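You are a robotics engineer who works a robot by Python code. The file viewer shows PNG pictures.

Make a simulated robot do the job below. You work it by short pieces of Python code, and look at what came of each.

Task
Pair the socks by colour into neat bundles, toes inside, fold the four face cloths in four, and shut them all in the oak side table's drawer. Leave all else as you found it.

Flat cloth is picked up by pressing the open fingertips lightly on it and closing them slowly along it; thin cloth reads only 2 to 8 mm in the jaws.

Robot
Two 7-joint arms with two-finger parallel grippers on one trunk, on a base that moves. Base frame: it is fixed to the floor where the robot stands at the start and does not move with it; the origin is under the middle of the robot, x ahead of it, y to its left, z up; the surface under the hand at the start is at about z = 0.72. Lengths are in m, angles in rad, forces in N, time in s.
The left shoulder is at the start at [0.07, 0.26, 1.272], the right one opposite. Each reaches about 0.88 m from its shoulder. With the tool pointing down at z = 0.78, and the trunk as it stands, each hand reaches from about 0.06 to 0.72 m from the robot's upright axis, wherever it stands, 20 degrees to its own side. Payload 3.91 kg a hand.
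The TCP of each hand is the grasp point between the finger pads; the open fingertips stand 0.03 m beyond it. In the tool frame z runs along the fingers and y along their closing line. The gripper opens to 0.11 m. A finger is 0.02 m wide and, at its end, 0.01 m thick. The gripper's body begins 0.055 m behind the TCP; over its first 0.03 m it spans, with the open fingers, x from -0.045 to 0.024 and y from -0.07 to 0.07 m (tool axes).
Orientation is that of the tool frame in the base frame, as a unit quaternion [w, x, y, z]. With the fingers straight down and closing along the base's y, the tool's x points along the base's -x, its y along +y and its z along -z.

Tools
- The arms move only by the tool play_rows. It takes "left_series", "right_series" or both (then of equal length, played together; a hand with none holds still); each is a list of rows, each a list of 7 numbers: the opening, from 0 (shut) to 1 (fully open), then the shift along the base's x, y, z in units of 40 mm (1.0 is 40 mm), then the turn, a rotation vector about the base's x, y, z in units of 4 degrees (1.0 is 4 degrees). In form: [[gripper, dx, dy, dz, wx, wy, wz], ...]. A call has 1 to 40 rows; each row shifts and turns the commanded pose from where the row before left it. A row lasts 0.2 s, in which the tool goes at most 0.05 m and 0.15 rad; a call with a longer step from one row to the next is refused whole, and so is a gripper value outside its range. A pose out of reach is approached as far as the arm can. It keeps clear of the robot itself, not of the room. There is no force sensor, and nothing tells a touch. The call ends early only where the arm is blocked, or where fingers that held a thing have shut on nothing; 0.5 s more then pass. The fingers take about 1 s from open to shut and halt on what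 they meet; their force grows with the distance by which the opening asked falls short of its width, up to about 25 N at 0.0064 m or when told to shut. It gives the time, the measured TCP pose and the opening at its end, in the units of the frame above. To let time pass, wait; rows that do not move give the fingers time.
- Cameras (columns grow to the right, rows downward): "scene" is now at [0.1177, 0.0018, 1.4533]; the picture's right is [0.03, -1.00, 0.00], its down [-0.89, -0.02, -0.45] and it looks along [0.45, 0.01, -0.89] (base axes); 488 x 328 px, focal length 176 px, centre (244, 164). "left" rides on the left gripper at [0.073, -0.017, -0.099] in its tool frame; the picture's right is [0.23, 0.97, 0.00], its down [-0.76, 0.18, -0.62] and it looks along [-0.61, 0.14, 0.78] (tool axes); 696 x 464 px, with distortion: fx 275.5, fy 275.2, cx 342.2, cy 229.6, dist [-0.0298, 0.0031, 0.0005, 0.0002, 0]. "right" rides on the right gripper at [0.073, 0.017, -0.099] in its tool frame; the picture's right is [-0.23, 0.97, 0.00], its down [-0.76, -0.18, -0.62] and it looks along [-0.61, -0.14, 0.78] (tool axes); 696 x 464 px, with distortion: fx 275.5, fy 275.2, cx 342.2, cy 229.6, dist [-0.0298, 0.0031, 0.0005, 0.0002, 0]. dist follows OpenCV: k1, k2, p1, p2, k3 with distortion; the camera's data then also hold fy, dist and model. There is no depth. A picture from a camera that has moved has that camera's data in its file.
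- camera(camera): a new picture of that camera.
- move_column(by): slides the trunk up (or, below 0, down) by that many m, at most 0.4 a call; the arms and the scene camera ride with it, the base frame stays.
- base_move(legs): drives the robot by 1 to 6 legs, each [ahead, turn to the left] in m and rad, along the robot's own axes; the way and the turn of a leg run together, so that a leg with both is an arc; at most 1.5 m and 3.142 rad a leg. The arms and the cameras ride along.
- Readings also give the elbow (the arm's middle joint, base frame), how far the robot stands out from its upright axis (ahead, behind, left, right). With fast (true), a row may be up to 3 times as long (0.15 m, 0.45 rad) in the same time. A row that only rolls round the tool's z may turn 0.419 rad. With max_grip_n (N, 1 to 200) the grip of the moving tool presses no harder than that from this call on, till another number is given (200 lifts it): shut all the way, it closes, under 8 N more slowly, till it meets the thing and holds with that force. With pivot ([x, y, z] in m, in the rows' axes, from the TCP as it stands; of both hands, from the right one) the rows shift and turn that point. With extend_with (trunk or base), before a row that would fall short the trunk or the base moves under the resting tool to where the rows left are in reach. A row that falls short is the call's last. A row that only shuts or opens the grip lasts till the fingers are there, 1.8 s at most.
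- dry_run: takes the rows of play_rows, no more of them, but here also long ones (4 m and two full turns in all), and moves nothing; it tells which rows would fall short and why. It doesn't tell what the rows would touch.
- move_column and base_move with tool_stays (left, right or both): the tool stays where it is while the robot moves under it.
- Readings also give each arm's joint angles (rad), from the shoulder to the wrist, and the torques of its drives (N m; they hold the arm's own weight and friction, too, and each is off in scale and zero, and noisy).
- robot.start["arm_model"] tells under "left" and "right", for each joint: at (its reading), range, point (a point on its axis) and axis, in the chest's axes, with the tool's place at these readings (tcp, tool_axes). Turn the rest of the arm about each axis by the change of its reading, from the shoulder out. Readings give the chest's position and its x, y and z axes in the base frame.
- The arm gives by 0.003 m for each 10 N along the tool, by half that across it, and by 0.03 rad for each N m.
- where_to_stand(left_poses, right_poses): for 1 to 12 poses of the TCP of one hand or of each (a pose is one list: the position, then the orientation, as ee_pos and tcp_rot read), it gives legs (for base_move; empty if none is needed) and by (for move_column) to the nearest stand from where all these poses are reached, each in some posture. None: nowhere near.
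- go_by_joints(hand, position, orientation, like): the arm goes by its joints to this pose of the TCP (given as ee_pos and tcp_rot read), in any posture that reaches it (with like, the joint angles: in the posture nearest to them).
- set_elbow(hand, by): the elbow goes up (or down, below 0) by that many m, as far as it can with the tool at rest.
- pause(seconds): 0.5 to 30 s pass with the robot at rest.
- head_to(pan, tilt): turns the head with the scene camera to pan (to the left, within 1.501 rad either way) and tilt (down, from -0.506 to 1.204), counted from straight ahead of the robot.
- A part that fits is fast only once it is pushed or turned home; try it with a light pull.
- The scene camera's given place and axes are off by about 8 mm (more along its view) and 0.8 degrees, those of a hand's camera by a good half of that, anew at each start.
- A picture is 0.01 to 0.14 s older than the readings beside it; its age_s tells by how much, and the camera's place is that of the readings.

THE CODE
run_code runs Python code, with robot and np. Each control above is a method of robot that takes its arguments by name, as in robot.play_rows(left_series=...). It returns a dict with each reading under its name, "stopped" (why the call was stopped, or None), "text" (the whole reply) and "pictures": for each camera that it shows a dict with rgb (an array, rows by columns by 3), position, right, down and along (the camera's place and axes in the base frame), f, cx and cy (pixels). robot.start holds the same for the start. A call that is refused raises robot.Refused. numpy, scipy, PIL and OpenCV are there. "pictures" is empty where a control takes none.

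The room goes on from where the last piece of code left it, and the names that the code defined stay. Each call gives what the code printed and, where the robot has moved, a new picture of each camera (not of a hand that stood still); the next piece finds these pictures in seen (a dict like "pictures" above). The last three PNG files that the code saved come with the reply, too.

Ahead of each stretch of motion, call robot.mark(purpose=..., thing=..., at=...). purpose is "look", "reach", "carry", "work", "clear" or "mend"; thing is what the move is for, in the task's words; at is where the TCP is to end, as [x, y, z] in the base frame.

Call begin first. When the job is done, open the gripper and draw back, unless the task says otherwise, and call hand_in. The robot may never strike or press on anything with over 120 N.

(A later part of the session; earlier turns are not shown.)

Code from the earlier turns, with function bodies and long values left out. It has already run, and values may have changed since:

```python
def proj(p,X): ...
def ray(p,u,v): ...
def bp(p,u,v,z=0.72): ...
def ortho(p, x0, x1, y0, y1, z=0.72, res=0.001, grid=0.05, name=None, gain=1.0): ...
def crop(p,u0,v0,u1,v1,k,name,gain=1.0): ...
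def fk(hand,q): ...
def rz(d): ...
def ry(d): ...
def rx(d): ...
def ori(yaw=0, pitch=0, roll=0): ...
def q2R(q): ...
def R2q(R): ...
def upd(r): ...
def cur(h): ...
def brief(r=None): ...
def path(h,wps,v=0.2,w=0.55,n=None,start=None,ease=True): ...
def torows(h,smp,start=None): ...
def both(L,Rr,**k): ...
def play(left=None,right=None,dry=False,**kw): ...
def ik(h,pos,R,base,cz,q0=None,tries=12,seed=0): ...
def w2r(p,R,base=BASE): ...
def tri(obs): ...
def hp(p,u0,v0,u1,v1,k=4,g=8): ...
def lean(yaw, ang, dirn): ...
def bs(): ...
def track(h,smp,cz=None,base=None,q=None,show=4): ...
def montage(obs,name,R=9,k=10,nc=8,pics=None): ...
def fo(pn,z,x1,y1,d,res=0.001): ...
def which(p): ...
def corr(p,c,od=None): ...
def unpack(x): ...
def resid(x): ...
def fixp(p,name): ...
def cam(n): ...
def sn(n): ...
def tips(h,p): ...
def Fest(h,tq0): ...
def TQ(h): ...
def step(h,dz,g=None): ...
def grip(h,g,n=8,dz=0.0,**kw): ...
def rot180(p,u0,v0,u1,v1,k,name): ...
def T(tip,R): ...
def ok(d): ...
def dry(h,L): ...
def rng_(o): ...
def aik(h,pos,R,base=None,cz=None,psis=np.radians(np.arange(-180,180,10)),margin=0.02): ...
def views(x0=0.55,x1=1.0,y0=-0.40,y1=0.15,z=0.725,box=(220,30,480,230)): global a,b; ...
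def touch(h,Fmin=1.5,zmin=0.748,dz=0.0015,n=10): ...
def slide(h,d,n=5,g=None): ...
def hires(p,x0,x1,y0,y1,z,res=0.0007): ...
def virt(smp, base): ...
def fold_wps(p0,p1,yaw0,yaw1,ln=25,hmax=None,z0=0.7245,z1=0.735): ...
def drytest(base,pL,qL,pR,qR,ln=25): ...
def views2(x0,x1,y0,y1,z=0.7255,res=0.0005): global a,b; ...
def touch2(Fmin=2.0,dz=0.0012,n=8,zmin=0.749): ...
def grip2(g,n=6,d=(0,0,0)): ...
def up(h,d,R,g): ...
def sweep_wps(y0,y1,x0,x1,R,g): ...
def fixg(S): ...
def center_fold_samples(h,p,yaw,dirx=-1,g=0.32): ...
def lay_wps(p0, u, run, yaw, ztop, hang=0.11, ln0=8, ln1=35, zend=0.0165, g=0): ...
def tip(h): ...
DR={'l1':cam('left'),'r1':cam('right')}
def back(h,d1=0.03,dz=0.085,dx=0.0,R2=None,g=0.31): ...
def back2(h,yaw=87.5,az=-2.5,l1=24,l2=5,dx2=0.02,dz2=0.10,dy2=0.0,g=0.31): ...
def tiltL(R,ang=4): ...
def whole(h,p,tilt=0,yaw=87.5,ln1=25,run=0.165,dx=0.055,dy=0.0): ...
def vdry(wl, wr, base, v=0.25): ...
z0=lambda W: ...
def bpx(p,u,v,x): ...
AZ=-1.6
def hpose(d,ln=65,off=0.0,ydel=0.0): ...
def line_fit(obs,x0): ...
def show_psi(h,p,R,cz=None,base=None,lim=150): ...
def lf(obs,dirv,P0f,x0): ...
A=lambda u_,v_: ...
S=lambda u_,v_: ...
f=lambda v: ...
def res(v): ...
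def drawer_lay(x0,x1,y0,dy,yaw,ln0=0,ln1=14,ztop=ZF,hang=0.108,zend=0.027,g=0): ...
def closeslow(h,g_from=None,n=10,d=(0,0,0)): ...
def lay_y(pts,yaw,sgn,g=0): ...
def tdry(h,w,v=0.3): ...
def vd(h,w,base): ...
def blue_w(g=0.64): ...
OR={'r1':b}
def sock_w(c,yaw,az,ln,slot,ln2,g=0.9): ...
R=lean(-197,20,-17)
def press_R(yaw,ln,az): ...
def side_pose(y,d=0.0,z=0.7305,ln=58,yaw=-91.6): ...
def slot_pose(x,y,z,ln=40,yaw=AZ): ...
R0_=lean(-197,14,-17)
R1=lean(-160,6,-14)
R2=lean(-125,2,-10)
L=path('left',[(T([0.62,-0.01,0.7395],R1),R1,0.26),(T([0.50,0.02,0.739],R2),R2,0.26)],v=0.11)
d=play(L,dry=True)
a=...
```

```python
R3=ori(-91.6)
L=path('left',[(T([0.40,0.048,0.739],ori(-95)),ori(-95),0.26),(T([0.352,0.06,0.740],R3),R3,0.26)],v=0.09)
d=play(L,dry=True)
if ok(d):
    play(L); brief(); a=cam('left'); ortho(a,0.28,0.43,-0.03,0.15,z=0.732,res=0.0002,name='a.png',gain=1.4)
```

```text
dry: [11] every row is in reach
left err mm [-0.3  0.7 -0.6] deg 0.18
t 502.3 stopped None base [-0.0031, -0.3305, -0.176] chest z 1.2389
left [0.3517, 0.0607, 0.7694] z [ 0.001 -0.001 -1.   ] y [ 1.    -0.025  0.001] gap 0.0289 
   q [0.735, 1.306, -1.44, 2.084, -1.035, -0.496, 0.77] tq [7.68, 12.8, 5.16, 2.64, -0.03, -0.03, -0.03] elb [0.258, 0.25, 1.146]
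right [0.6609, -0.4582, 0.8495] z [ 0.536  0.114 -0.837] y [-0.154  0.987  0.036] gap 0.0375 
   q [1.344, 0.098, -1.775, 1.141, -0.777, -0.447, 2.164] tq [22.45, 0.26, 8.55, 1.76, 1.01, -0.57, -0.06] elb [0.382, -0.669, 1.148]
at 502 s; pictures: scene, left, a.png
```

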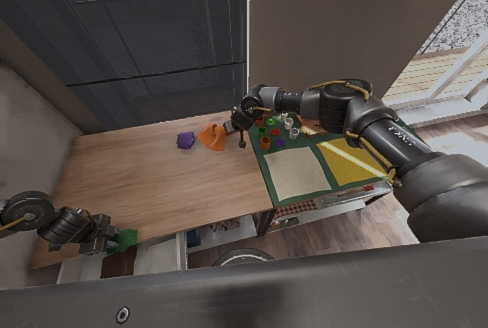

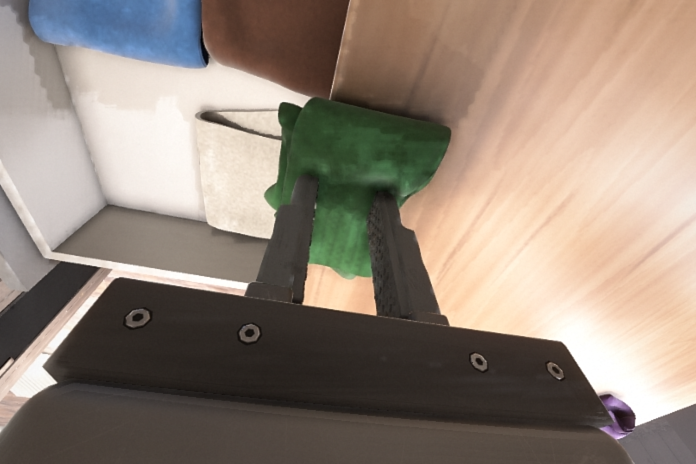

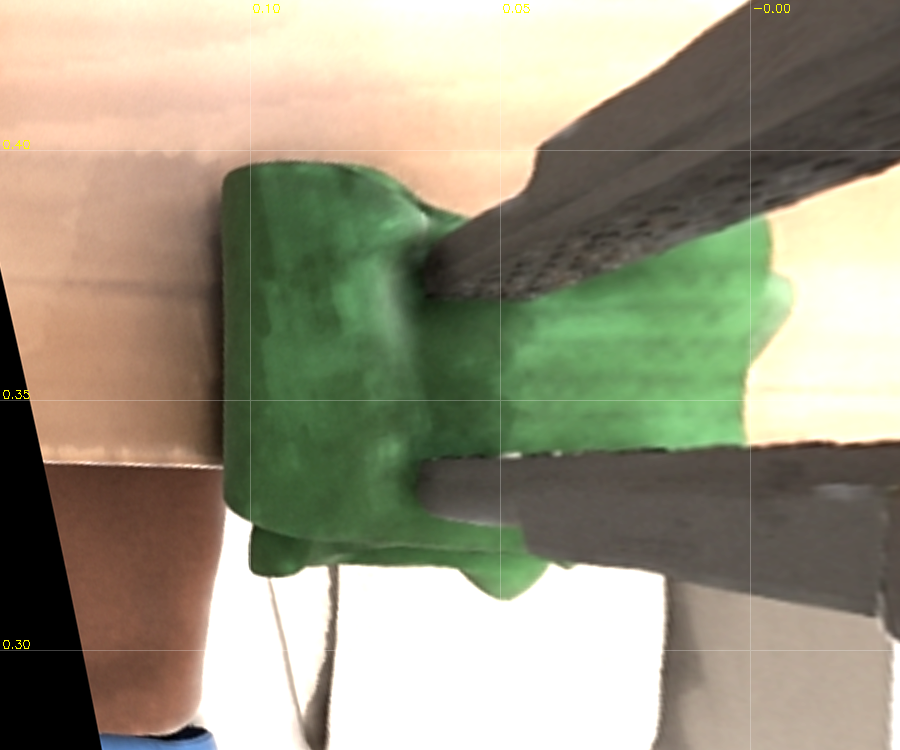

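```python
slide('left',(-0.007,0,0),n=2)
robot.mark(purpose='reach',thing='green sock bundle',at=list(map(float,side_pose(0.066)[0])))
Ra=lean(-91.6,10,AZ); Rb=lean(-91.6,38,AZ)
w=[(T([0.343,0.061,0.772],Ra),Ra,0.3),(T([0.305,0.065,0.778],Rb),Rb,0.5),side_pose(0.066,0.045)+(0.55,)]
L=path('left',w,v=0.12); d=play(L,dry=True)
if ok(d):
    play(L); brief(); a=cam('left'); crop(a,180,20,540,300,3,'a.png',1.3)
```

```text
dry: [12] every row is in reach
left err mm [-0.9  0.9 -0.6] deg 0.45
t 505.7 stopped None base [-0.0031, -0.3305, -0.176] chest z 1.2394
left [0.2679, 0.0676, 0.7696] z [ 0.844 -0.027 -0.536] y [ 0.536 -0.016  0.844] gap 0.0589 
   q [-0.353, 1.119, -1.482, 2.046, 1.457, -0.286, -0.857] tq [-2.28, 13.71, 0.1, 4.18, 1.32, 0.65, -0.06] elb [0.102, 0.246, 1.057]
right [0.661, -0.4582, 0.8496] z [ 0.536  0.111 -0.837] y [-0.152  0.988  0.034] gap 0.0375 
   q [1.344, 0.096, -1.775, 1.14, -0.777, -0.447, 2.164] tq [21.95, -0.05, 8.18, 1.41, 1.13, -0.57, -0.07] elb [0.382, -0.669, 1.148]
at 506 s; pictures: scene, left, a.png
```

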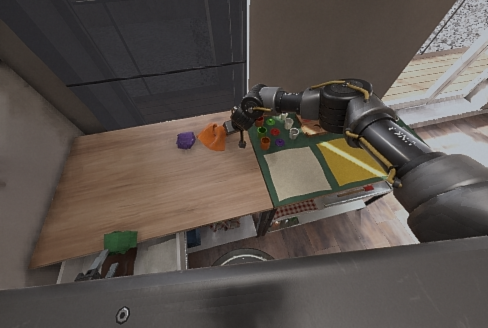

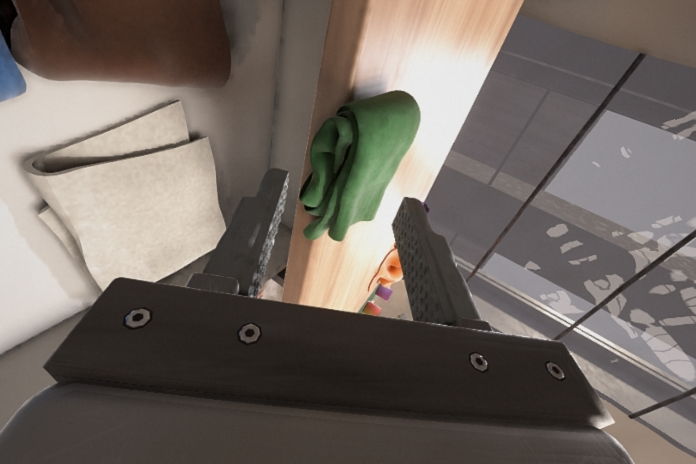

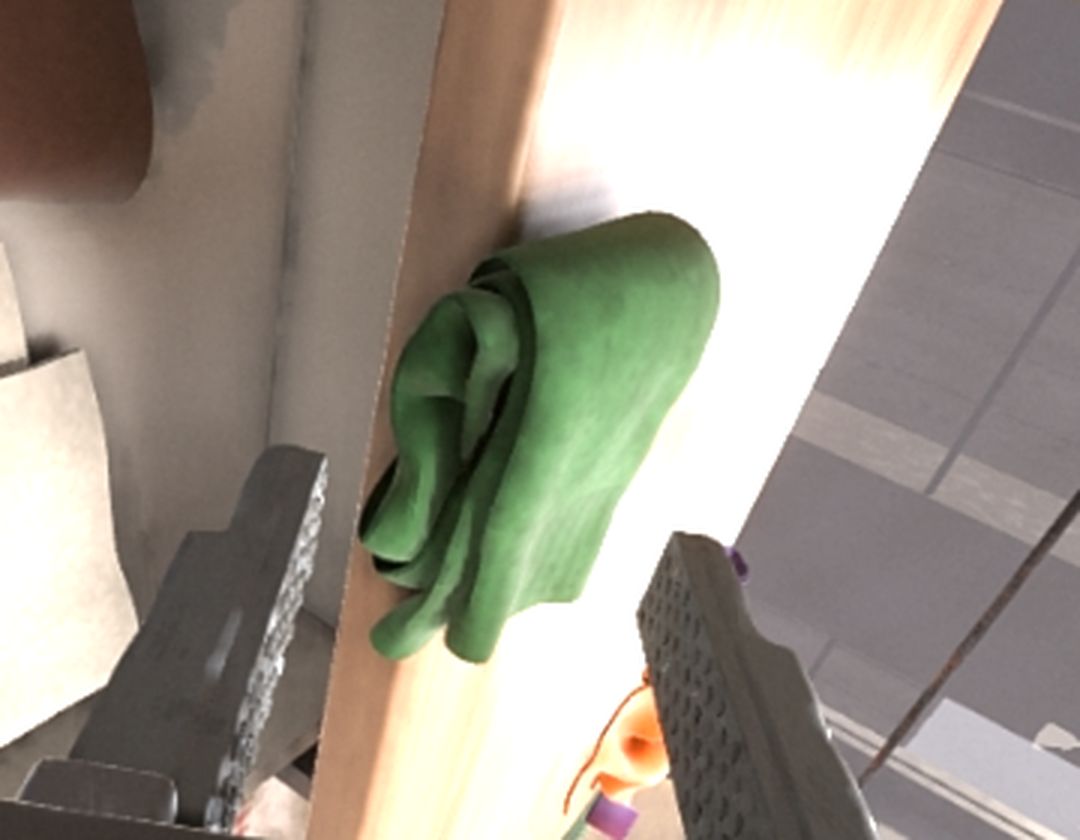

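```python
DR['l13']=a
Rg=lean(-91.6,58,AZ); Pg=T([0.3425,0.067,0.7355],Rg)
L=path('left',[(Pg,Rg,0.55)],v=0.07); d=play(L,dry=True)
if ok(d):
    play(L); a0=cam('left'); crop(a0,180,20,540,300,2,'b.png',1.3)
    robot.mark(purpose='work',thing='green sock bundle: grip its side',at=list(map(float,Pg)))
    closeslow('left',n=5); brief(); a=cam('left'); crop(a,180,20,540,300,2,'a.png',1.3)
```

```text
dry: [5] every row is in reach
left err mm [ 0.7 -0.8 -0.1] deg 0.24
t 515.0 stopped None base [-0.0031, -0.3305, -0.176] chest z 1.2383
left [0.3176, 0.0674, 0.7511] z [ 0.85  -0.024 -0.526] y [ 0.526 -0.02   0.85 ] gap 0.0097 
   q [-0.394, 1.101, -1.213, 1.977, 1.223, -0.344, -0.789] tq [-1.05, 13.93, 1.46, 4.23, 1.33, 0.61, -0.1] elb [0.1, 0.244, 1.052]
right [0.6609, -0.4582, 0.8495] z [ 0.536  0.111 -0.837] y [-0.152  0.988  0.034] gap 0.0375 
   q [1.346, 0.098, -1.775, 1.141, -0.778, -0.447, 2.166] tq [22.4, 0.38, 8.44, 1.87, 1.02, -0.56, -0.07] elb [0.382, -0.669, 1.147]
at 515 s; pictures: scene, left, b.png, a.png
```

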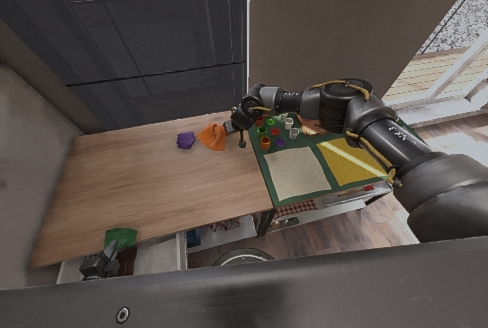

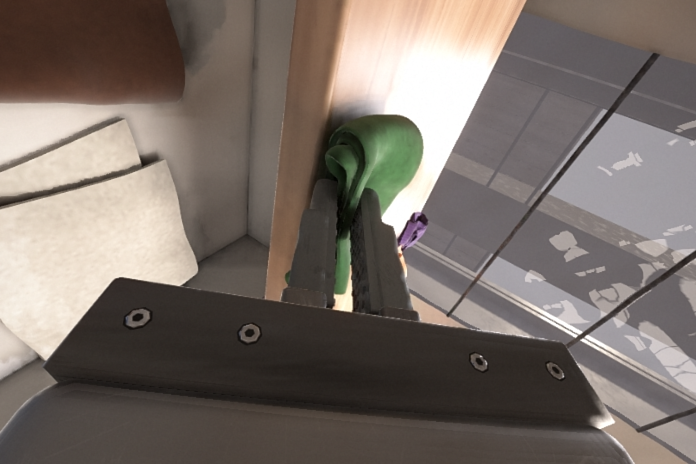

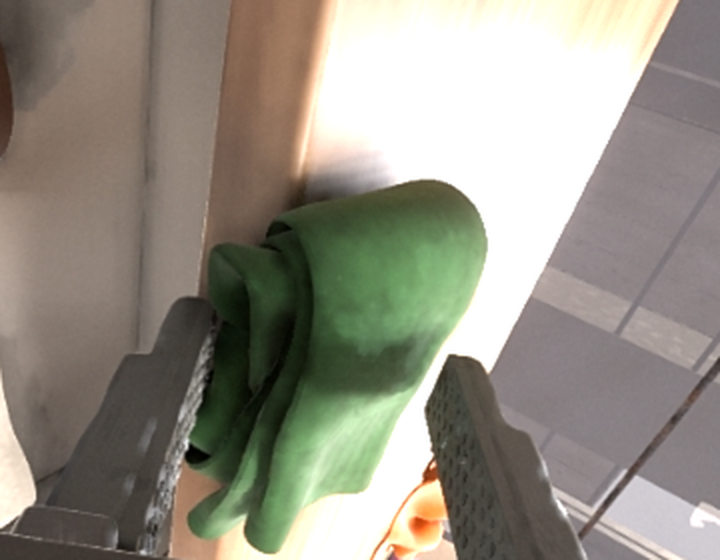

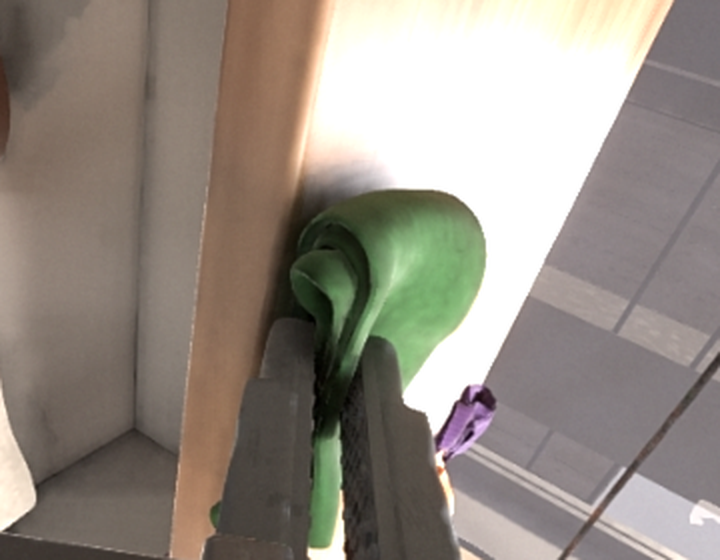

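```python
robot.mark(purpose='carry',thing='green sock bundle',at=list(map(float,slot_pose(0.275,0.233,0.60)[0])))
Rm=lean(-60,50,30)
w=[(T([0.33,0.07,0.775],Rg),Rg,0),(T([0.275,0.13,0.775],Rm),Rm,0),slot_pose(0.252,0.225,0.70,42)+(0,)]
w2=[slot_pose(0.255,0.243,0.635,42)+(0,),slot_pose(0.272,0.24,0.612,41)+(0,),slot_pose(0.275,0.233,0.600,40)+(0,)]
d=play(path('left',w+w2,v=0.14),dry=True)
if ok(d):
    play(path('left',w,v=0.14)); brief(); a=cam('left'); crop(a,180,20,540,300,2,'a.png',1.3)
```

```text
dry: [24] every row is in reach
left err mm [-0.3 -1.4  0.3] deg 0.12
t 519.5 stopped None base [-0.0031, -0.3305, -0.176] chest z 1.2387
left [0.2511, 0.2035, 0.7226] z [ 0.017  0.669 -0.743] y [0.021 0.743 0.669] gap 0.0092 
   q [-0.323, 0.016, 0.412, 1.916, 1.36, -0.986, -1.604] tq [0.46, 5.01, 1.84, 6.69, 0.13, 0.77, -0.01] elb [0.021, -0.053, 0.871]
right [0.661, -0.4583, 0.8495] z [ 0.536  0.114 -0.837] y [-0.154  0.987  0.036] gap 0.0375 
   q [1.344, 0.098, -1.775, 1.141, -0.778, -0.447, 2.164] tq [22.37, 0.6, 8.54, 1.73, 1.04, -0.58, -0.05] elb [0.382, -0.6691, 1.148]
at 520 s; pictures: scene, left, a.png
```

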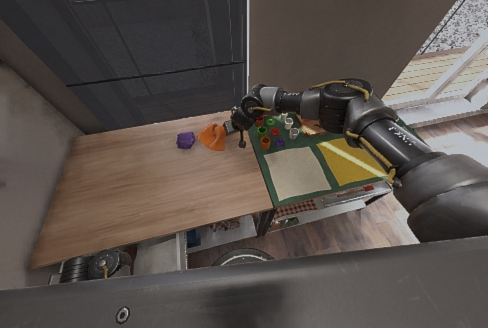

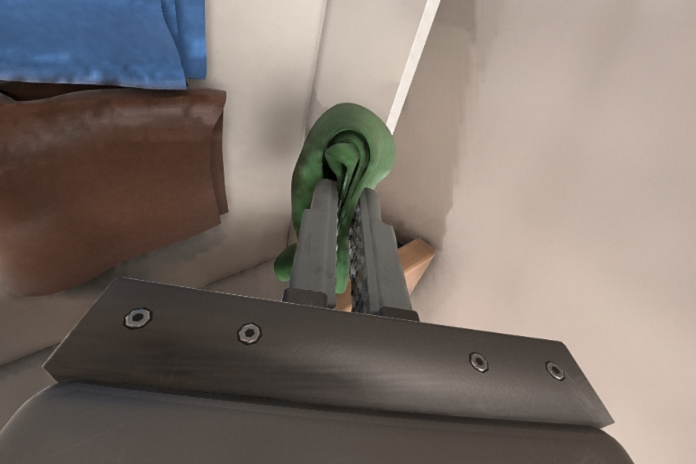

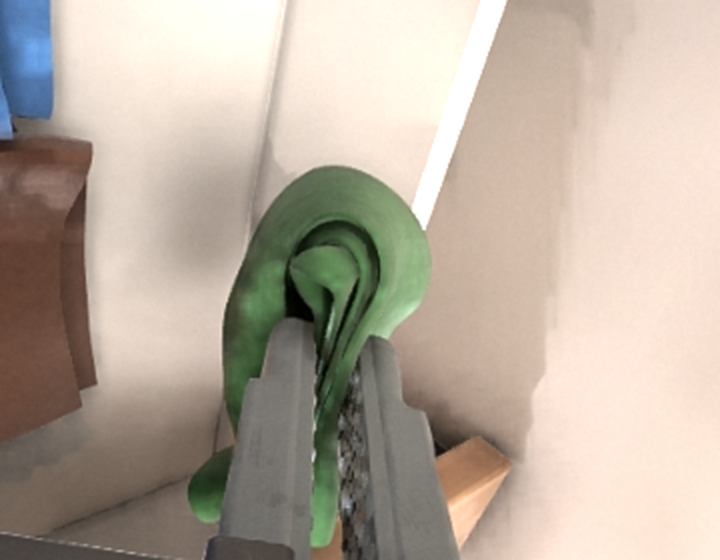

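```python
w2=[slot_pose(0.255,0.241,0.635,42)+(0,),slot_pose(0.268,0.24,0.613,41)+(0,),slot_pose(0.272,0.233,0.601,40)+(0,)]
L=path('left',w2,v=0.08); d=play(L,dry=True)
if ok(d):
    play(L); brief(); a=cam('left'); crop(a,180,20,540,300,2,'b.png',1.3)
```

```text
dry: [9] every row is in reach
left err mm [ 0.6  0.5 -0.3] deg 0.16
t 522.7 stopped None base [-0.0031, -0.3305, -0.176] chest z 1.2391
left [0.2721, 0.2142, 0.6237] z [ 0.016  0.644 -0.765] y [0.022 0.764 0.645] gap 0.0089 
   q [-0.264, 0.002, 0.504, 1.529, 0.86, -0.843, -1.115] tq [1.18, 6.23, 1.67, 6.17, 0.58, 0.49, 0.07] elb [0.041, -0.059, 0.867]
right [0.661, -0.4583, 0.8494] z [ 0.536  0.114 -0.837] y [-0.154  0.987  0.036] gap 0.0375 
   q [1.344, 0.096, -1.775, 1.14, -0.777, -0.447, 2.164] tq [22.29, 0.32, 8.46, 1.83, 1.02, -0.57, -0.03] elb [0.382, -0.6691, 1.148]
at 523 s; pictures: scene, left, b.png
```

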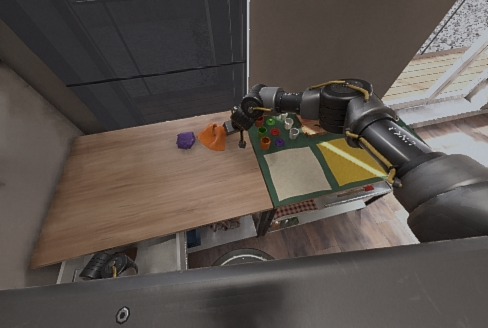

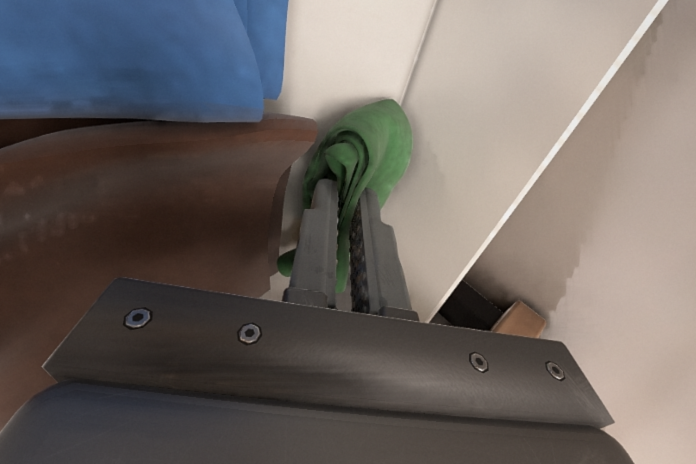

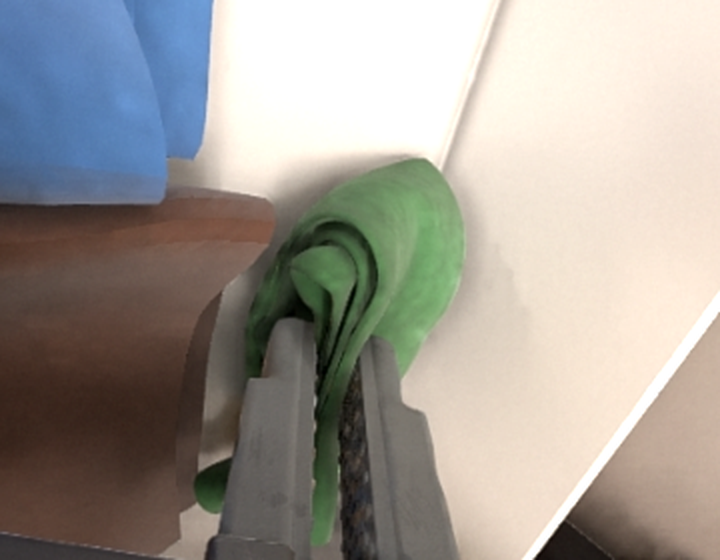

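```python
robot.mark(purpose='clear',thing='green sock bundle',at=[0.25,0.15,0.78])
grip('left',0.25,n=2,dz=0.002)
w=[slot_pose(0.271,0.214,0.628,40)+(0.28,),slot_pose(0.258,0.195,0.68,32)+(0.28,),slot_pose(0.25,0.18,0.75,22)+(0.28,)]
L=path('left',w,v=0.1); d=play(L,dry=True)
if ok(d):
    play(L); brief(); a=cam('left'); crop(a,180,0,540,280,3,'a.png',1.2)
```

```text
dry: [10] every row is in reach
left err mm [-0.3 -0.7  0.9] deg 0.43
t 527.3 stopped None base [-0.0031, -0.3305, -0.176] chest z 1.2384
left [0.2494, 0.1681, 0.7787] z [ 0.016  0.371 -0.929] y [0.03  0.928 0.371] gap 0.03 
   q [-0.641, 0.353, 0.321, 2.224, 0.675, -1.712, -0.602] tq [-3.3, 7.93, 4.14, 5.89, 0.35, 0.12, -0.01] elb [-0.051, 0.083, 0.939]
right [0.6608, -0.458, 0.8495] z [ 0.536  0.111 -0.837] y [-0.152  0.988  0.034] gap 0.0375 
   q [1.346, 0.098, -1.775, 1.141, -0.778, -0.447, 2.166] tq [22.4, 0.44, 8.46, 1.83, 1.01, -0.57, -0.05] elb [0.382, -0.669, 1.147]
at 527 s; pictures: scene, left, a.png
```

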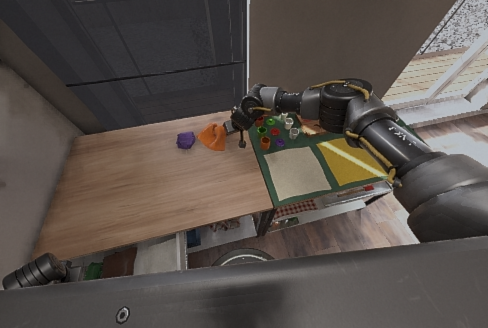

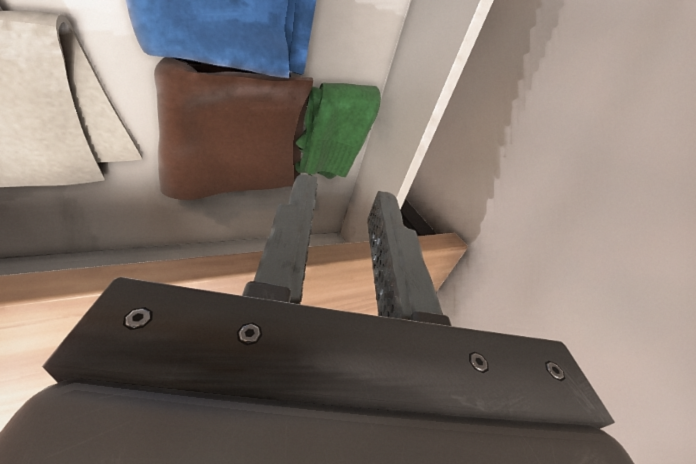

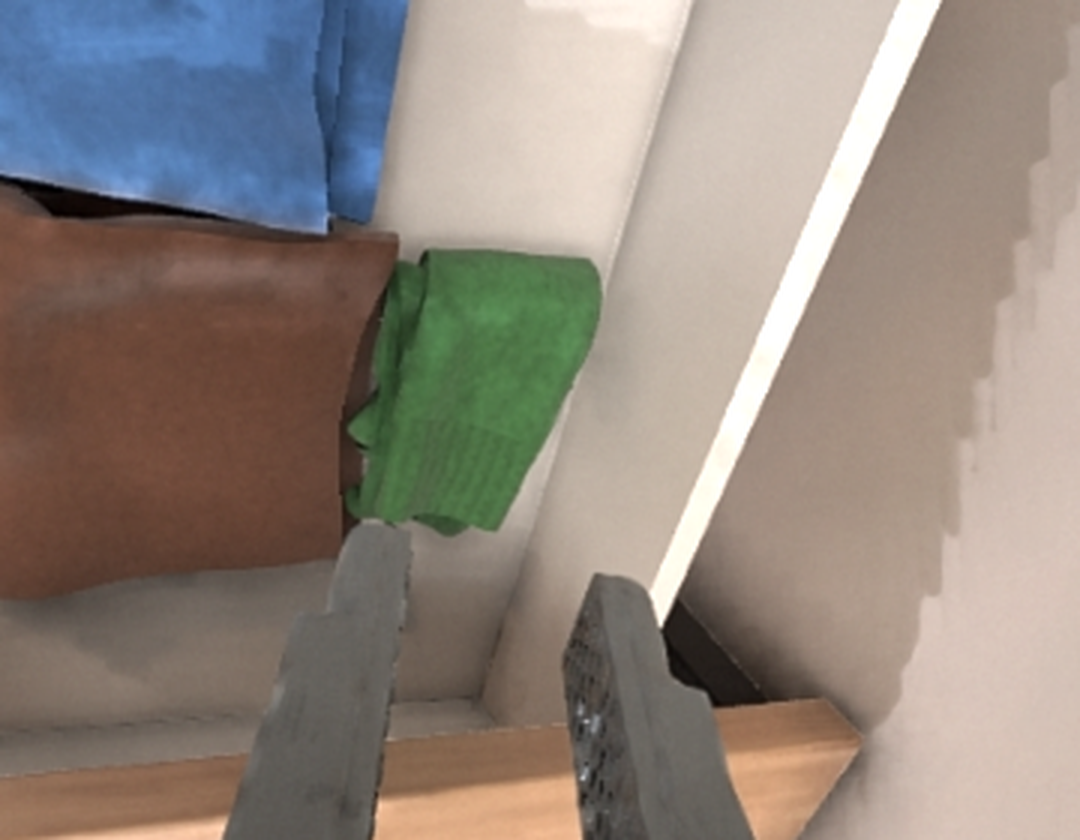

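```python
DR['l14']=a
def purple_way(y0,sg):
    R0_=lean(y0,24,-10); ym=y0+sg*50; y1=y0+sg*90.4
    w=[(T([0.42,0.05,0.80],lean(y0*0.5,20,20)),lean(y0*0.5,20,20),0.28),(T([0.74,-0.215,0.79],R0_),R0_,0.28),(T([0.762,-0.222,0.742],R0_),R0_,0.28),(T([0.56,-0.08,0.741],lean(ym,10,0)),lean(ym,10,0),0.28),(T([0.352,0.06,0.741],lean(y1,4,0)),lean(y1,4,0),0.28),(T([0.343,0.06,0.775],lean(y1,14,0)),lean(y1,14,0),0.4)]
    w+=[side_pose(0.06,0.045,yaw=y1)+(0.5,),side_pose(0.06,yaw=y1)+(0.5,)]
    w+=[(T([0.27,0.12,0.775],lean(y1+35,50,33)),lean(y1+35,50,33),0.5),slot_pose(0.165,0.225,0.70,42,y1+90)+(0.5,),slot_pose(0.16,0.233,0.60,40,y1+90)+(0.5,)]
    return w
for y0,sg in ((-2,1),(-181.2,-1),(178.8,-1)):
    L=path('left',purple_way(y0,sg),v=0.3,w=0.7)[1::2]
    print(y0,len(L),robot.dry_run(left_series=torows('left',L[:40]))['text'][:300])
```

```text
-2 32 left hand would fall short: row 3, 4, 5, 6, 7, 8, 9, 10, 11, 12, 13, 14, 15, 16, 17, 18, 19, 20, 21, 22, 23, 24, 25, 29, 30, 31, 32 (row 3: the arm would meet the robot's body; short by 0.048 m and 0.105 rad; another posture of the arm reaches the last pose; with extend_with the robot looks for a pl
-181.2 35 left hand would fall short: row 19, 20, 21, 22, 23, 24, 25, 26, 27, 28, 29, 30, 31, 32, 33, 34, 35 (row 19: joint 5, 7 at its end (1 is at the shoulder); short by 0.031 m and 0.087 rad; another posture of the arm reaches the last pose; with extend_with the robot looks for a place from which the rows
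178.8 36 left hand would fall short: row 2, 3, 4, 5, 6, 7, 8, 9, 10, 11, 12, 13, 14, 15, 16, 17, 18, 19, 20, 21, 22, 23, 24, 25, 26, 27, 28, 29, 30, 31, 32, 33, 34, 35, 36 (row 2: the arm would meet the robot's body; short by 0.019 m and 0.209 rad; another posture of the arm reaches the last pose; with exten
at 527 s; pictures: scene
```

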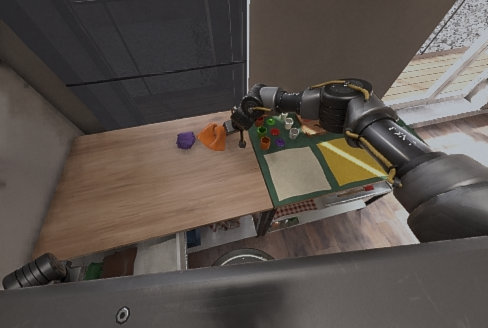

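```python
def slot2(x,y,z,ln=40,tilt=12):
    R=ry(tilt)@lean(AZ,ln,90+AZ); return T([x,y,z],R),R
p_,R_=slot2(0.165,0.233,0.603); print(p_.round(3),'cam',(p_+R_@[0.073,-0.017,-0.099]).round(3),'body',[(p_+R_@[x_,y_,-0.055]).round(3) for x_ in (-0.045,0.024) for y_ in (-0.07,0.07)])
def purple_way():
    y0=-182; R0_=lean(y0,24,-10)
    w=[(T([0.40,0.06,0.80],lean(-80,18,20)),lean(-80,18,20),0.28),(T([0.74,-0.215,0.79],R0_),R0_,0.28),(T([0.762,-0.222,0.742],R0_),R0_,0.28),(T([0.56,-0.08,0.741],lean(-135,8,0)),lean(-135,8,0),0.28),(T([0.352,0.06,0.741],ori(-91.6)),ori(-91.6),0.28),(T([0.343,0.06,0.775],lean(-91.6,12,0)),lean(-91.6,12,0),0.4)]
    w+=[side_pose(0.06,0.045)+(0.5,),side_pose(0.06)+(0.5,)]
    w+=[(T([0.27,0.13,0.775],lean(-60,50,30)),lean(-60,50,30),0.5),slot2(0.175,0.225,0.70,42)+(0.5,),slot2(0.165,0.233,0.603)+(0.5,)]
    return w
L=path('left',purple_way(),v=0.3,w=0.7)[1::2]
print(len(L),robot.dry_run(left_series=torows('left',L[:40]))['text'][:400])
```

```text
[0.169 0.214 0.626] cam [0.109 0.139 0.705] body [array([0.21 , 0.124, 0.614]), array([0.232, 0.231, 0.701]), array([0.143, 0.125, 0.628]), array([0.164, 0.233, 0.716])]
34 left hand would fall short: row 24, 25, 26, 27, 28, 29, 30, 31, 32, 33, 34 (row 24: joint 7 at its end (1 is at the shoulder); short by 0.025 m and 0.227 rad; another posture of the arm reaches the last pose; with extend_with the robot looks for a place from which the rows are in reach)
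at 527 s; pictures: scene
```

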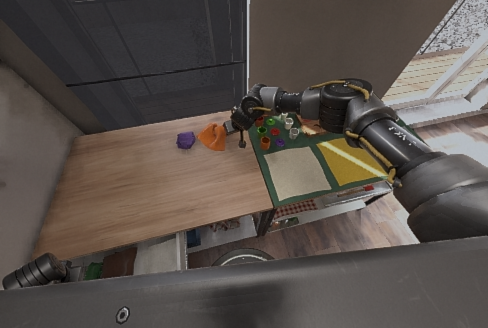

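```python
robot.mark(purpose='reach',thing='purple sock bundle',at=[0.75,-0.222,0.775])
w=purple_way()[:2]; w[0]=(w[0][0]+[0,0,0.01],w[0][1],0.28)
L=path('left',w,v=0.2,w=0.7); d=play(L,dry=True)
if ok(d):
    play(L); brief(); a=cam('left'); ortho(a,0.64,0.88,-0.36,-0.12,z=0.738,res=0.0003,name='a.png',gain=1.0); OR['l1']=a; OR['r2']=cam('right')
```

```text
dry: [27] every row is in reach
left err mm [ 0.5 -0.1 -0.8] deg 0.09
t 533.1 stopped None base [-0.0031, -0.3305, -0.176] chest z 1.2394
left [0.7285, -0.213, 0.8166] z [ 0.402 -0.07  -0.913] y [-0.046 -0.997  0.056] gap 0.03 
   q [0.641, 0.054, -0.073, 1.159, -0.337, -1.363, -2.615] tq [21.69, 0.8, 1.16, 7.6, 0.32, 0.45, 0.02] elb [0.359, -0.112, 0.955]
right [0.6611, -0.4582, 0.8493] z [ 0.536  0.111 -0.837] y [-0.152  0.988  0.034] gap 0.0375 
   q [1.344, 0.096, -1.775, 1.14, -0.775, -0.447, 2.164] tq [22.14, -0.06, 8.51, 1.78, 0.96, -0.57, -0.04] elb [0.382, -0.669, 1.148]
at 533 s; pictures: scene, left, a.png
```

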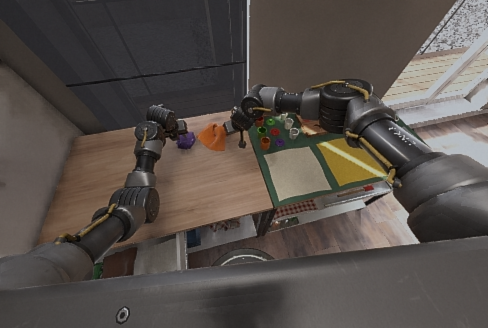

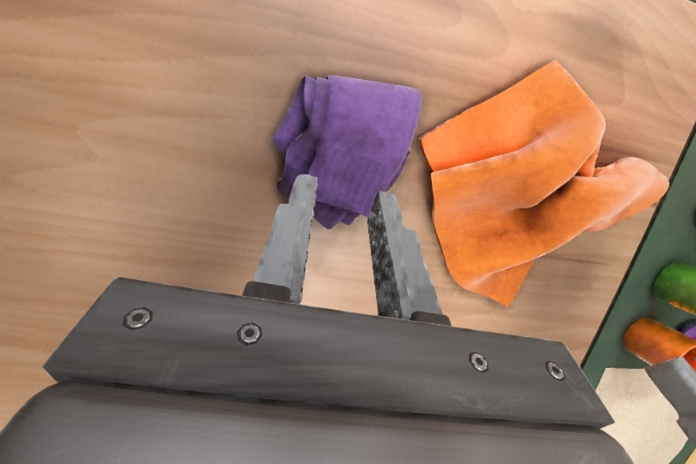

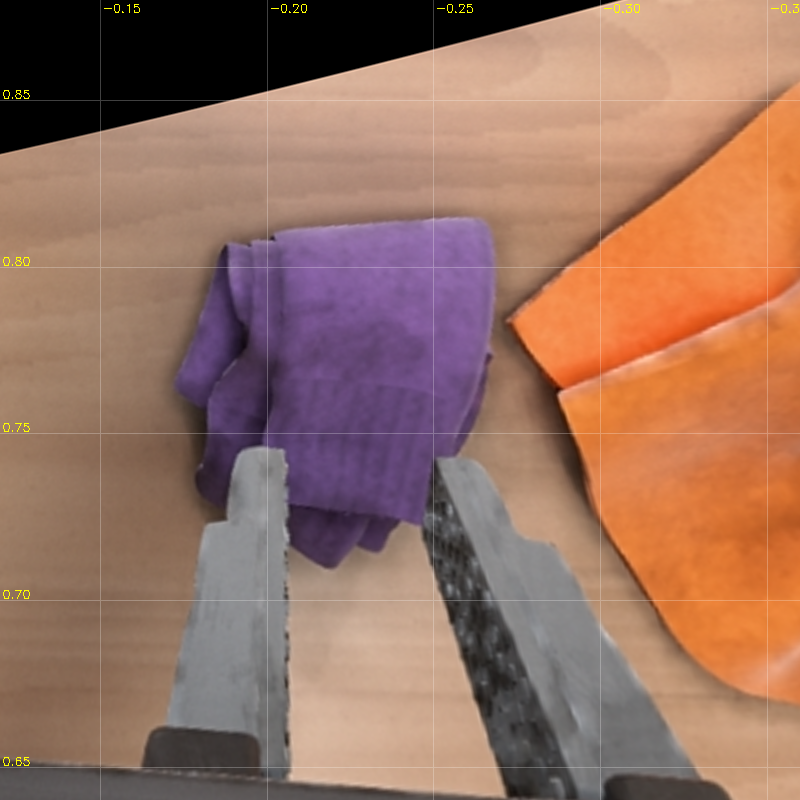

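```python
R0_=lean(-180,22,0)
L=path('left',[(T([0.762,-0.226,0.768],R0_),R0_,0.24),(T([0.766,-0.228,0.748],R0_),R0_,0.24)],v=0.08); d=play(L,dry=True)
if ok(d):
    play(L); tq0=touch('left',Fmin=1.8,zmin=0.765,dz=0.0028,n=5); print(tip('left')); a=cam('left'); crop(a,180,40,540,300,2,'a.png',1.1); brief()
```

```text
dry: [5] every row is in reach
left err mm [-0.6  0.7 -0.2] deg 0.27
touch [(np.float64(0.7734), -0.2), (np.float64(0.7703), 0.4), (np.float64(0.7679), 0.7), (np.float64(0.7653), 1.6), (np.float64(0.7637), 2.8)]
[ 0.76544471 -0.22744742  0.73588715]
t 537.2 stopped None base [-0.0031, -0.3305, -0.176] chest z 1.2395
left [0.7542, -0.2274, 0.7637] z [ 0.375 -0.002 -0.927] y [ 0.002 -1.     0.002] gap 0.0259 
   q [0.785, 0.051, -0.262, 0.745, -0.206, -1.133, -2.571] tq [22.82, -0.46, 1.29, 5.8, 0.34, 0.24, -0.02] elb [0.395, -0.1251, 0.993]
right [0.6608, -0.4584, 0.8496] z [ 0.536  0.114 -0.837] y [-0.154  0.987  0.036] gap 0.0375 
   q [1.344, 0.096, -1.775, 1.14, -0.777, -0.447, 2.164] tq [22.14, 0.52, 8.33, 1.8, 1.04, -0.57, -0.05] elb [0.382, -0.669, 1.148]
at 537 s; pictures: scene, left, a.png
```

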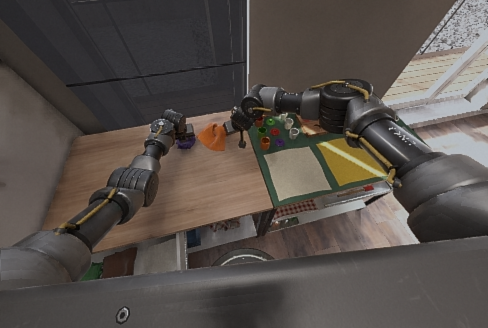

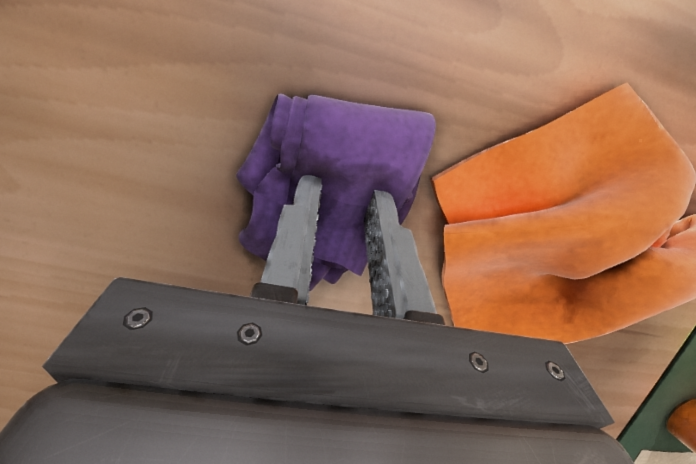

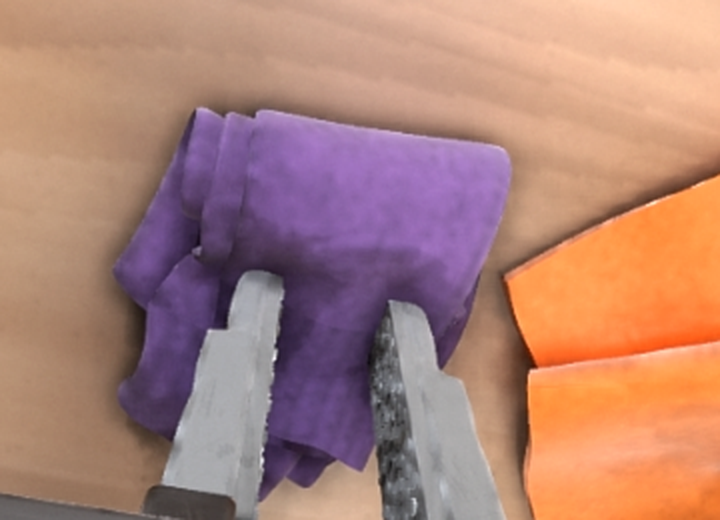

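```python
robot.mark(purpose='carry',thing='purple sock bundle: slide it to the front edge',at=[0.353,0.06,0.765])
def drag_w(ye,l_end):
    R1=lean(-160,15,0); R2=lean(-120,l_end+3,0); R3=lean(-91.6,l_end,0)
    return [(T([0.66,-0.15,0.7375],R1),R1,0.24),(T([0.50,ye-0.09,0.7362],R2),R2,0.24),(T([0.385,ye-0.008,0.7358],R3),R3,0.24),(T([0.358+0.028*(ye-0.06),ye,0.7362],R3),R3,0.24)]
for ye in (0.06,0.12):
  for le in (0,5):
    w=drag_w(ye,le); ex=[(T([0.343,ye,0.775],lean(-91.6,12,0)),lean(-91.6,12,0),0.4),(T([0.305,ye,0.778],lean(-91.6,38,0)),lean(-91.6,38,0),0.4),side_pose(ye,0.045)+(0.5,),side_pose(ye)+(0.5,)]
    print(ye,le,end=' '); tdry('left',w+ex,v=0.22)
```

```text
0.06 0 left 25 left hand would fall short: row 19, 20, 21, 22, 23, 25 (row 19: joint 7 at its end (1 is at the shoulder); short by 0.014 m and 0.122 rad; another posture of the arm reaches the last pose; with extend_with the robot looks for a place from which the rows are in reach)
0.06 5 left 24 left hand would fall short: row 18, 19, 20, 21, 22, 24 (row 18: joint 7 at its end (1 is at the shoulder); short by 0.013 m and 0.105 rad; another posture of the arm reaches the last pose; with extend_with the robot looks for a place from which the rows are in reach)
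0.12 0 left 25 left hand would fall short: row 18, 19, 20, 21, 22, 23 (row 18: joint 7 at its end (1 is at the shoulder); short by 0.006 m and 0.052 rad; another posture of the arm reaches the last pose; with extend_with the robot looks for a place from which the rows are in reach)
0.12 5 left 25 left hand would fall short: row 18, 19, 20, 21, 22, 23 (row 18: joint 7 at its end (1 is at the shoulder); short by 0.008 m and 0.07 rad; another posture of the arm reaches the last pose; with extend_with the robot looks for a place from which the rows are in reach)
at 537 s; pictures: scene
```

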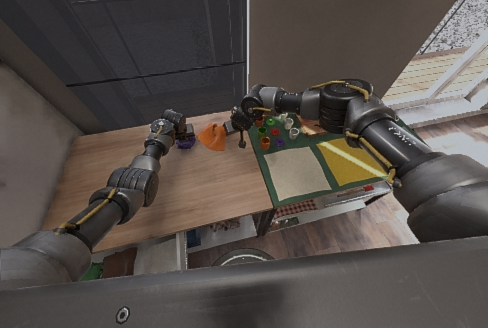

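```python
def drag_w(ye,l_end):
    R1=lean(-160,15,0); R2=lean(-120,l_end+3,0); R3=lean(-91.6,l_end,0); y0=-0.2275
    return [(T([0.66,y0+(ye-y0)*0.3,0.7375],R1),R1,0.24),(T([0.50,y0+(ye-y0)*0.72,0.7362],R2),R2,0.24),(T([0.385,ye-0.005,0.7358],R3),R3,0.24),(T([0.358+0.028*(ye-0.06),ye,0.7362],R3),R3,0.24)]
for ye in (-0.07,-0.03,0.0):
  for le in (0,6):
    w=drag_w(ye,le); ex=[(T([0.343,ye,0.775],lean(-91.6,16,0)),lean(-91.6,16,0),0.4),(T([0.305,ye,0.778],lean(-91.6,38,0)),lean(-91.6,38,0),0.4),side_pose(ye,0.045)+(0.5,),side_pose(ye)+(0.5,)]
    ex+=[(T([0.27,ye+0.08,0.775],lean(-60,50,30)),lean(-60,50,30),0.5),slot2(0.175,0.225,0.70,42)+(0.5,),slot2(0.165,0.233,0.603)+(0.5,)]
    print(ye,le,end=' '); tdry('left',w+ex,v=0.24)
```

```text
-0.07 0 left 20 every row is in reach
-0.07 6 left 40 every row is in reach
-0.03 0 left 20 left hand would fall short: row 10, 11, 12, 13, 14, 15, 16, 17, 18, 19, 20 (row 10: joint 4, 5, 7 at its end (1 is at the shoulder); short by 0.016 m and 0.122 rad; another posture of the arm reaches the last pose; with extend_with the robot looks for a place from which the rows are in reach)
-0.03 6 left 40 left hand would fall short: row 19, 20, 21, 22, 23, 26, 27, 28 (row 19: joint 4, 5, 7 at its end (1 is at the shoulder); short by 0.014 m and 0.122 rad; another posture of the arm reaches the last pose; with extend_with the robot looks for a place from which the rows are in reach)
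0.0 0 left 20 left hand would fall short: row 10, 11, 12, 13, 14, 15, 16, 17, 18, 19, 20 (row 10: joint 5, 7 at its end (1 is at the shoulder); short by 0.018 m and 0.14 rad; another posture of the arm reaches the last pose; with extend_with the robot looks for a place from which the rows are in reach)
0.0 6 left 40 left hand would fall short: row 18, 19, 20, 21, 22, 23, 26, 27, 28 (row 18: joint 7 at its end (1 is at the shoulder); short by 0.004 m and 0.035 rad; another posture of the arm reaches the last pose; with extend_with the robot looks for a place from which the rows are in reach)
at 537 s; pictures: scene
```

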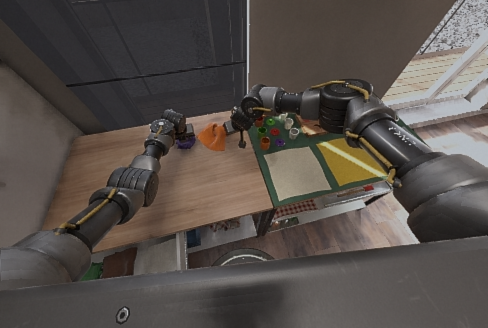

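```python
robot.mark(purpose='carry',thing='purple sock bundle: slide it to the front edge',at=[0.354,-0.07,0.766])
L=path('left',drag_w(-0.07,0),v=0.11); d=play(L,dry=True)
if ok(d):
    play(L); brief(); a=cam('left'); ortho(a,0.28,0.43,-0.16,0.02,z=0.728,res=0.0002,name='a.png',gain=1.2)
```

```text
dry: [24] every row is in reach
left err mm [ 0.1 -0.5 -0.4] deg 0.46
t 542.6 stopped None base [-0.0031, -0.3305, -0.176] chest z 1.2392
left [0.3545, -0.0705, 0.7658] z [ 0.006  0.006 -1.   ] y [ 1.    -0.028  0.006] gap 0.0259 
   q [-0.234, 0.086, 0.066, 2.192, 0.239, -1.97, -1.693] tq [2.62, 2.9, 0.85, 6.38, -0.07, -0.24, -0.04] elb [0.059, -0.043, 0.865]
right [0.661, -0.4583, 0.8493] z [ 0.536  0.114 -0.837] y [-0.154  0.987  0.036] gap 0.0375 
   q [1.344, 0.096, -1.775, 1.14, -0.777, -0.447, 2.164] tq [22.32, 0.2, 8.49, 1.56, 1.01, -0.57, -0.04] elb [0.382, -0.669, 1.148]
at 543 s; pictures: scene, left, a.png
```

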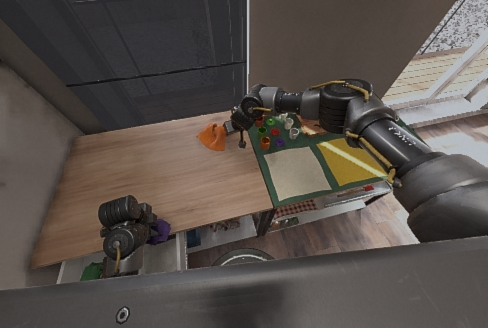

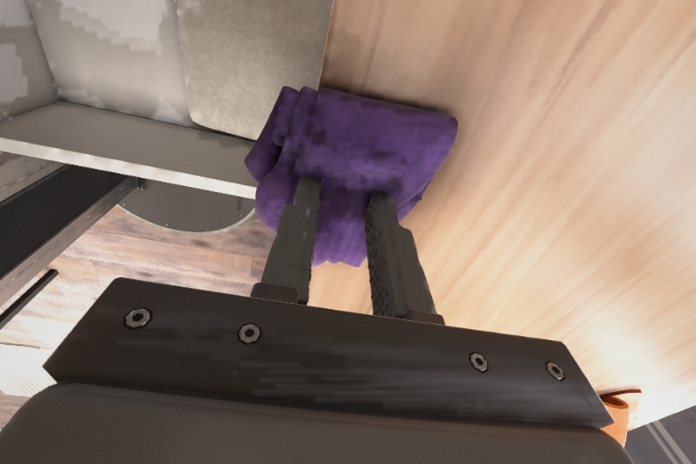

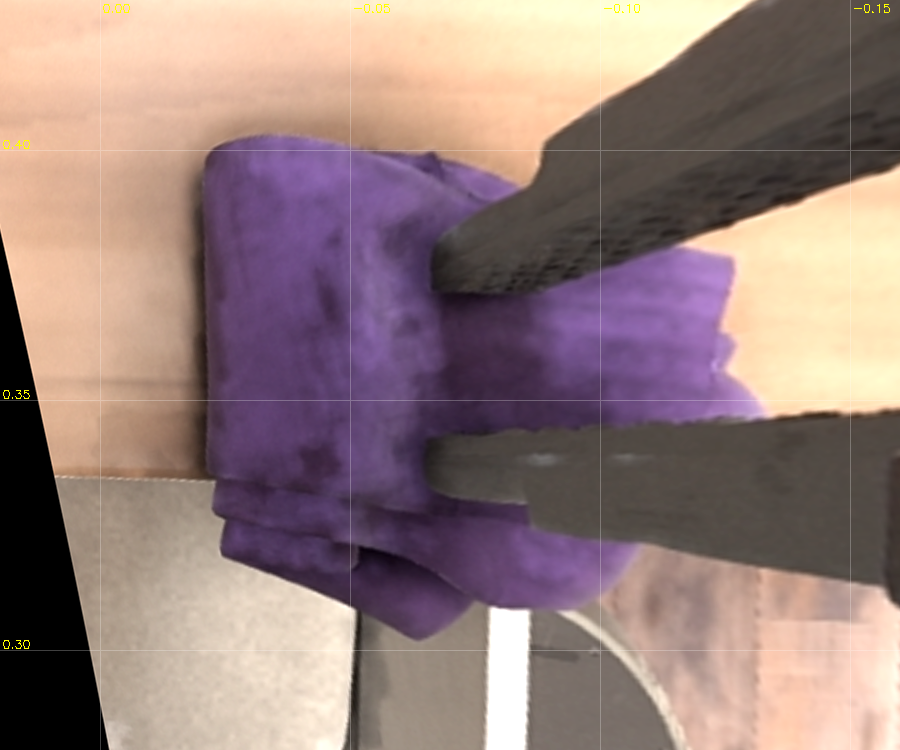

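```python
slide('left',(-0.010,0,0),n=2)
ye=-0.063
robot.mark(purpose='reach',thing='purple sock bundle',at=list(map(float,side_pose(ye)[0])))
Ra=lean(-91.6,14,AZ); Rb=lean(-91.6,38,AZ)
w=[(T([0.343,-0.069,0.772],Ra),Ra,0.3),(T([0.305,-0.066,0.78],Rb),Rb,0.5),side_pose(ye,0.05,z=0.7335)+(0.62,)]
L=path('left',w,v=0.12); d=play(L,dry=True)
if ok(d):
    play(L); brief(); a=cam('left'); crop(a,180,20,540,300,3,'a.png',1.3)
```

```text
dry: [12] every row is in reach
left err mm [-0.5  0.4 -0.4] deg 0.39
t 547.4 stopped None base [-0.0031, -0.3305, -0.176] chest z 1.2394
left [0.2604, -0.0619, 0.7755] z [ 0.845 -0.026 -0.535] y [ 0.535 -0.013  0.845] gap 0.0672 
   q [-0.726, 0.646, -0.822, 2.22, 1.079, -0.281, -1.393] tq [-5.56, 5.29, 0.11, 6.1, 0.29, 0.8, -0.12] elb [-0.046, 0.153, 0.989]
right [0.661, -0.4582, 0.8495] z [ 0.536  0.114 -0.837] y [-0.154  0.987  0.036] gap 0.0375 
   q [1.344, 0.096, -1.775, 1.14, -0.777, -0.447, 2.164] tq [22.6, 0.53, 8.5, 1.81, 1.06, -0.57, -0.03] elb [0.382, -0.669, 1.148]
at 547 s; pictures: scene, left, a.png
```

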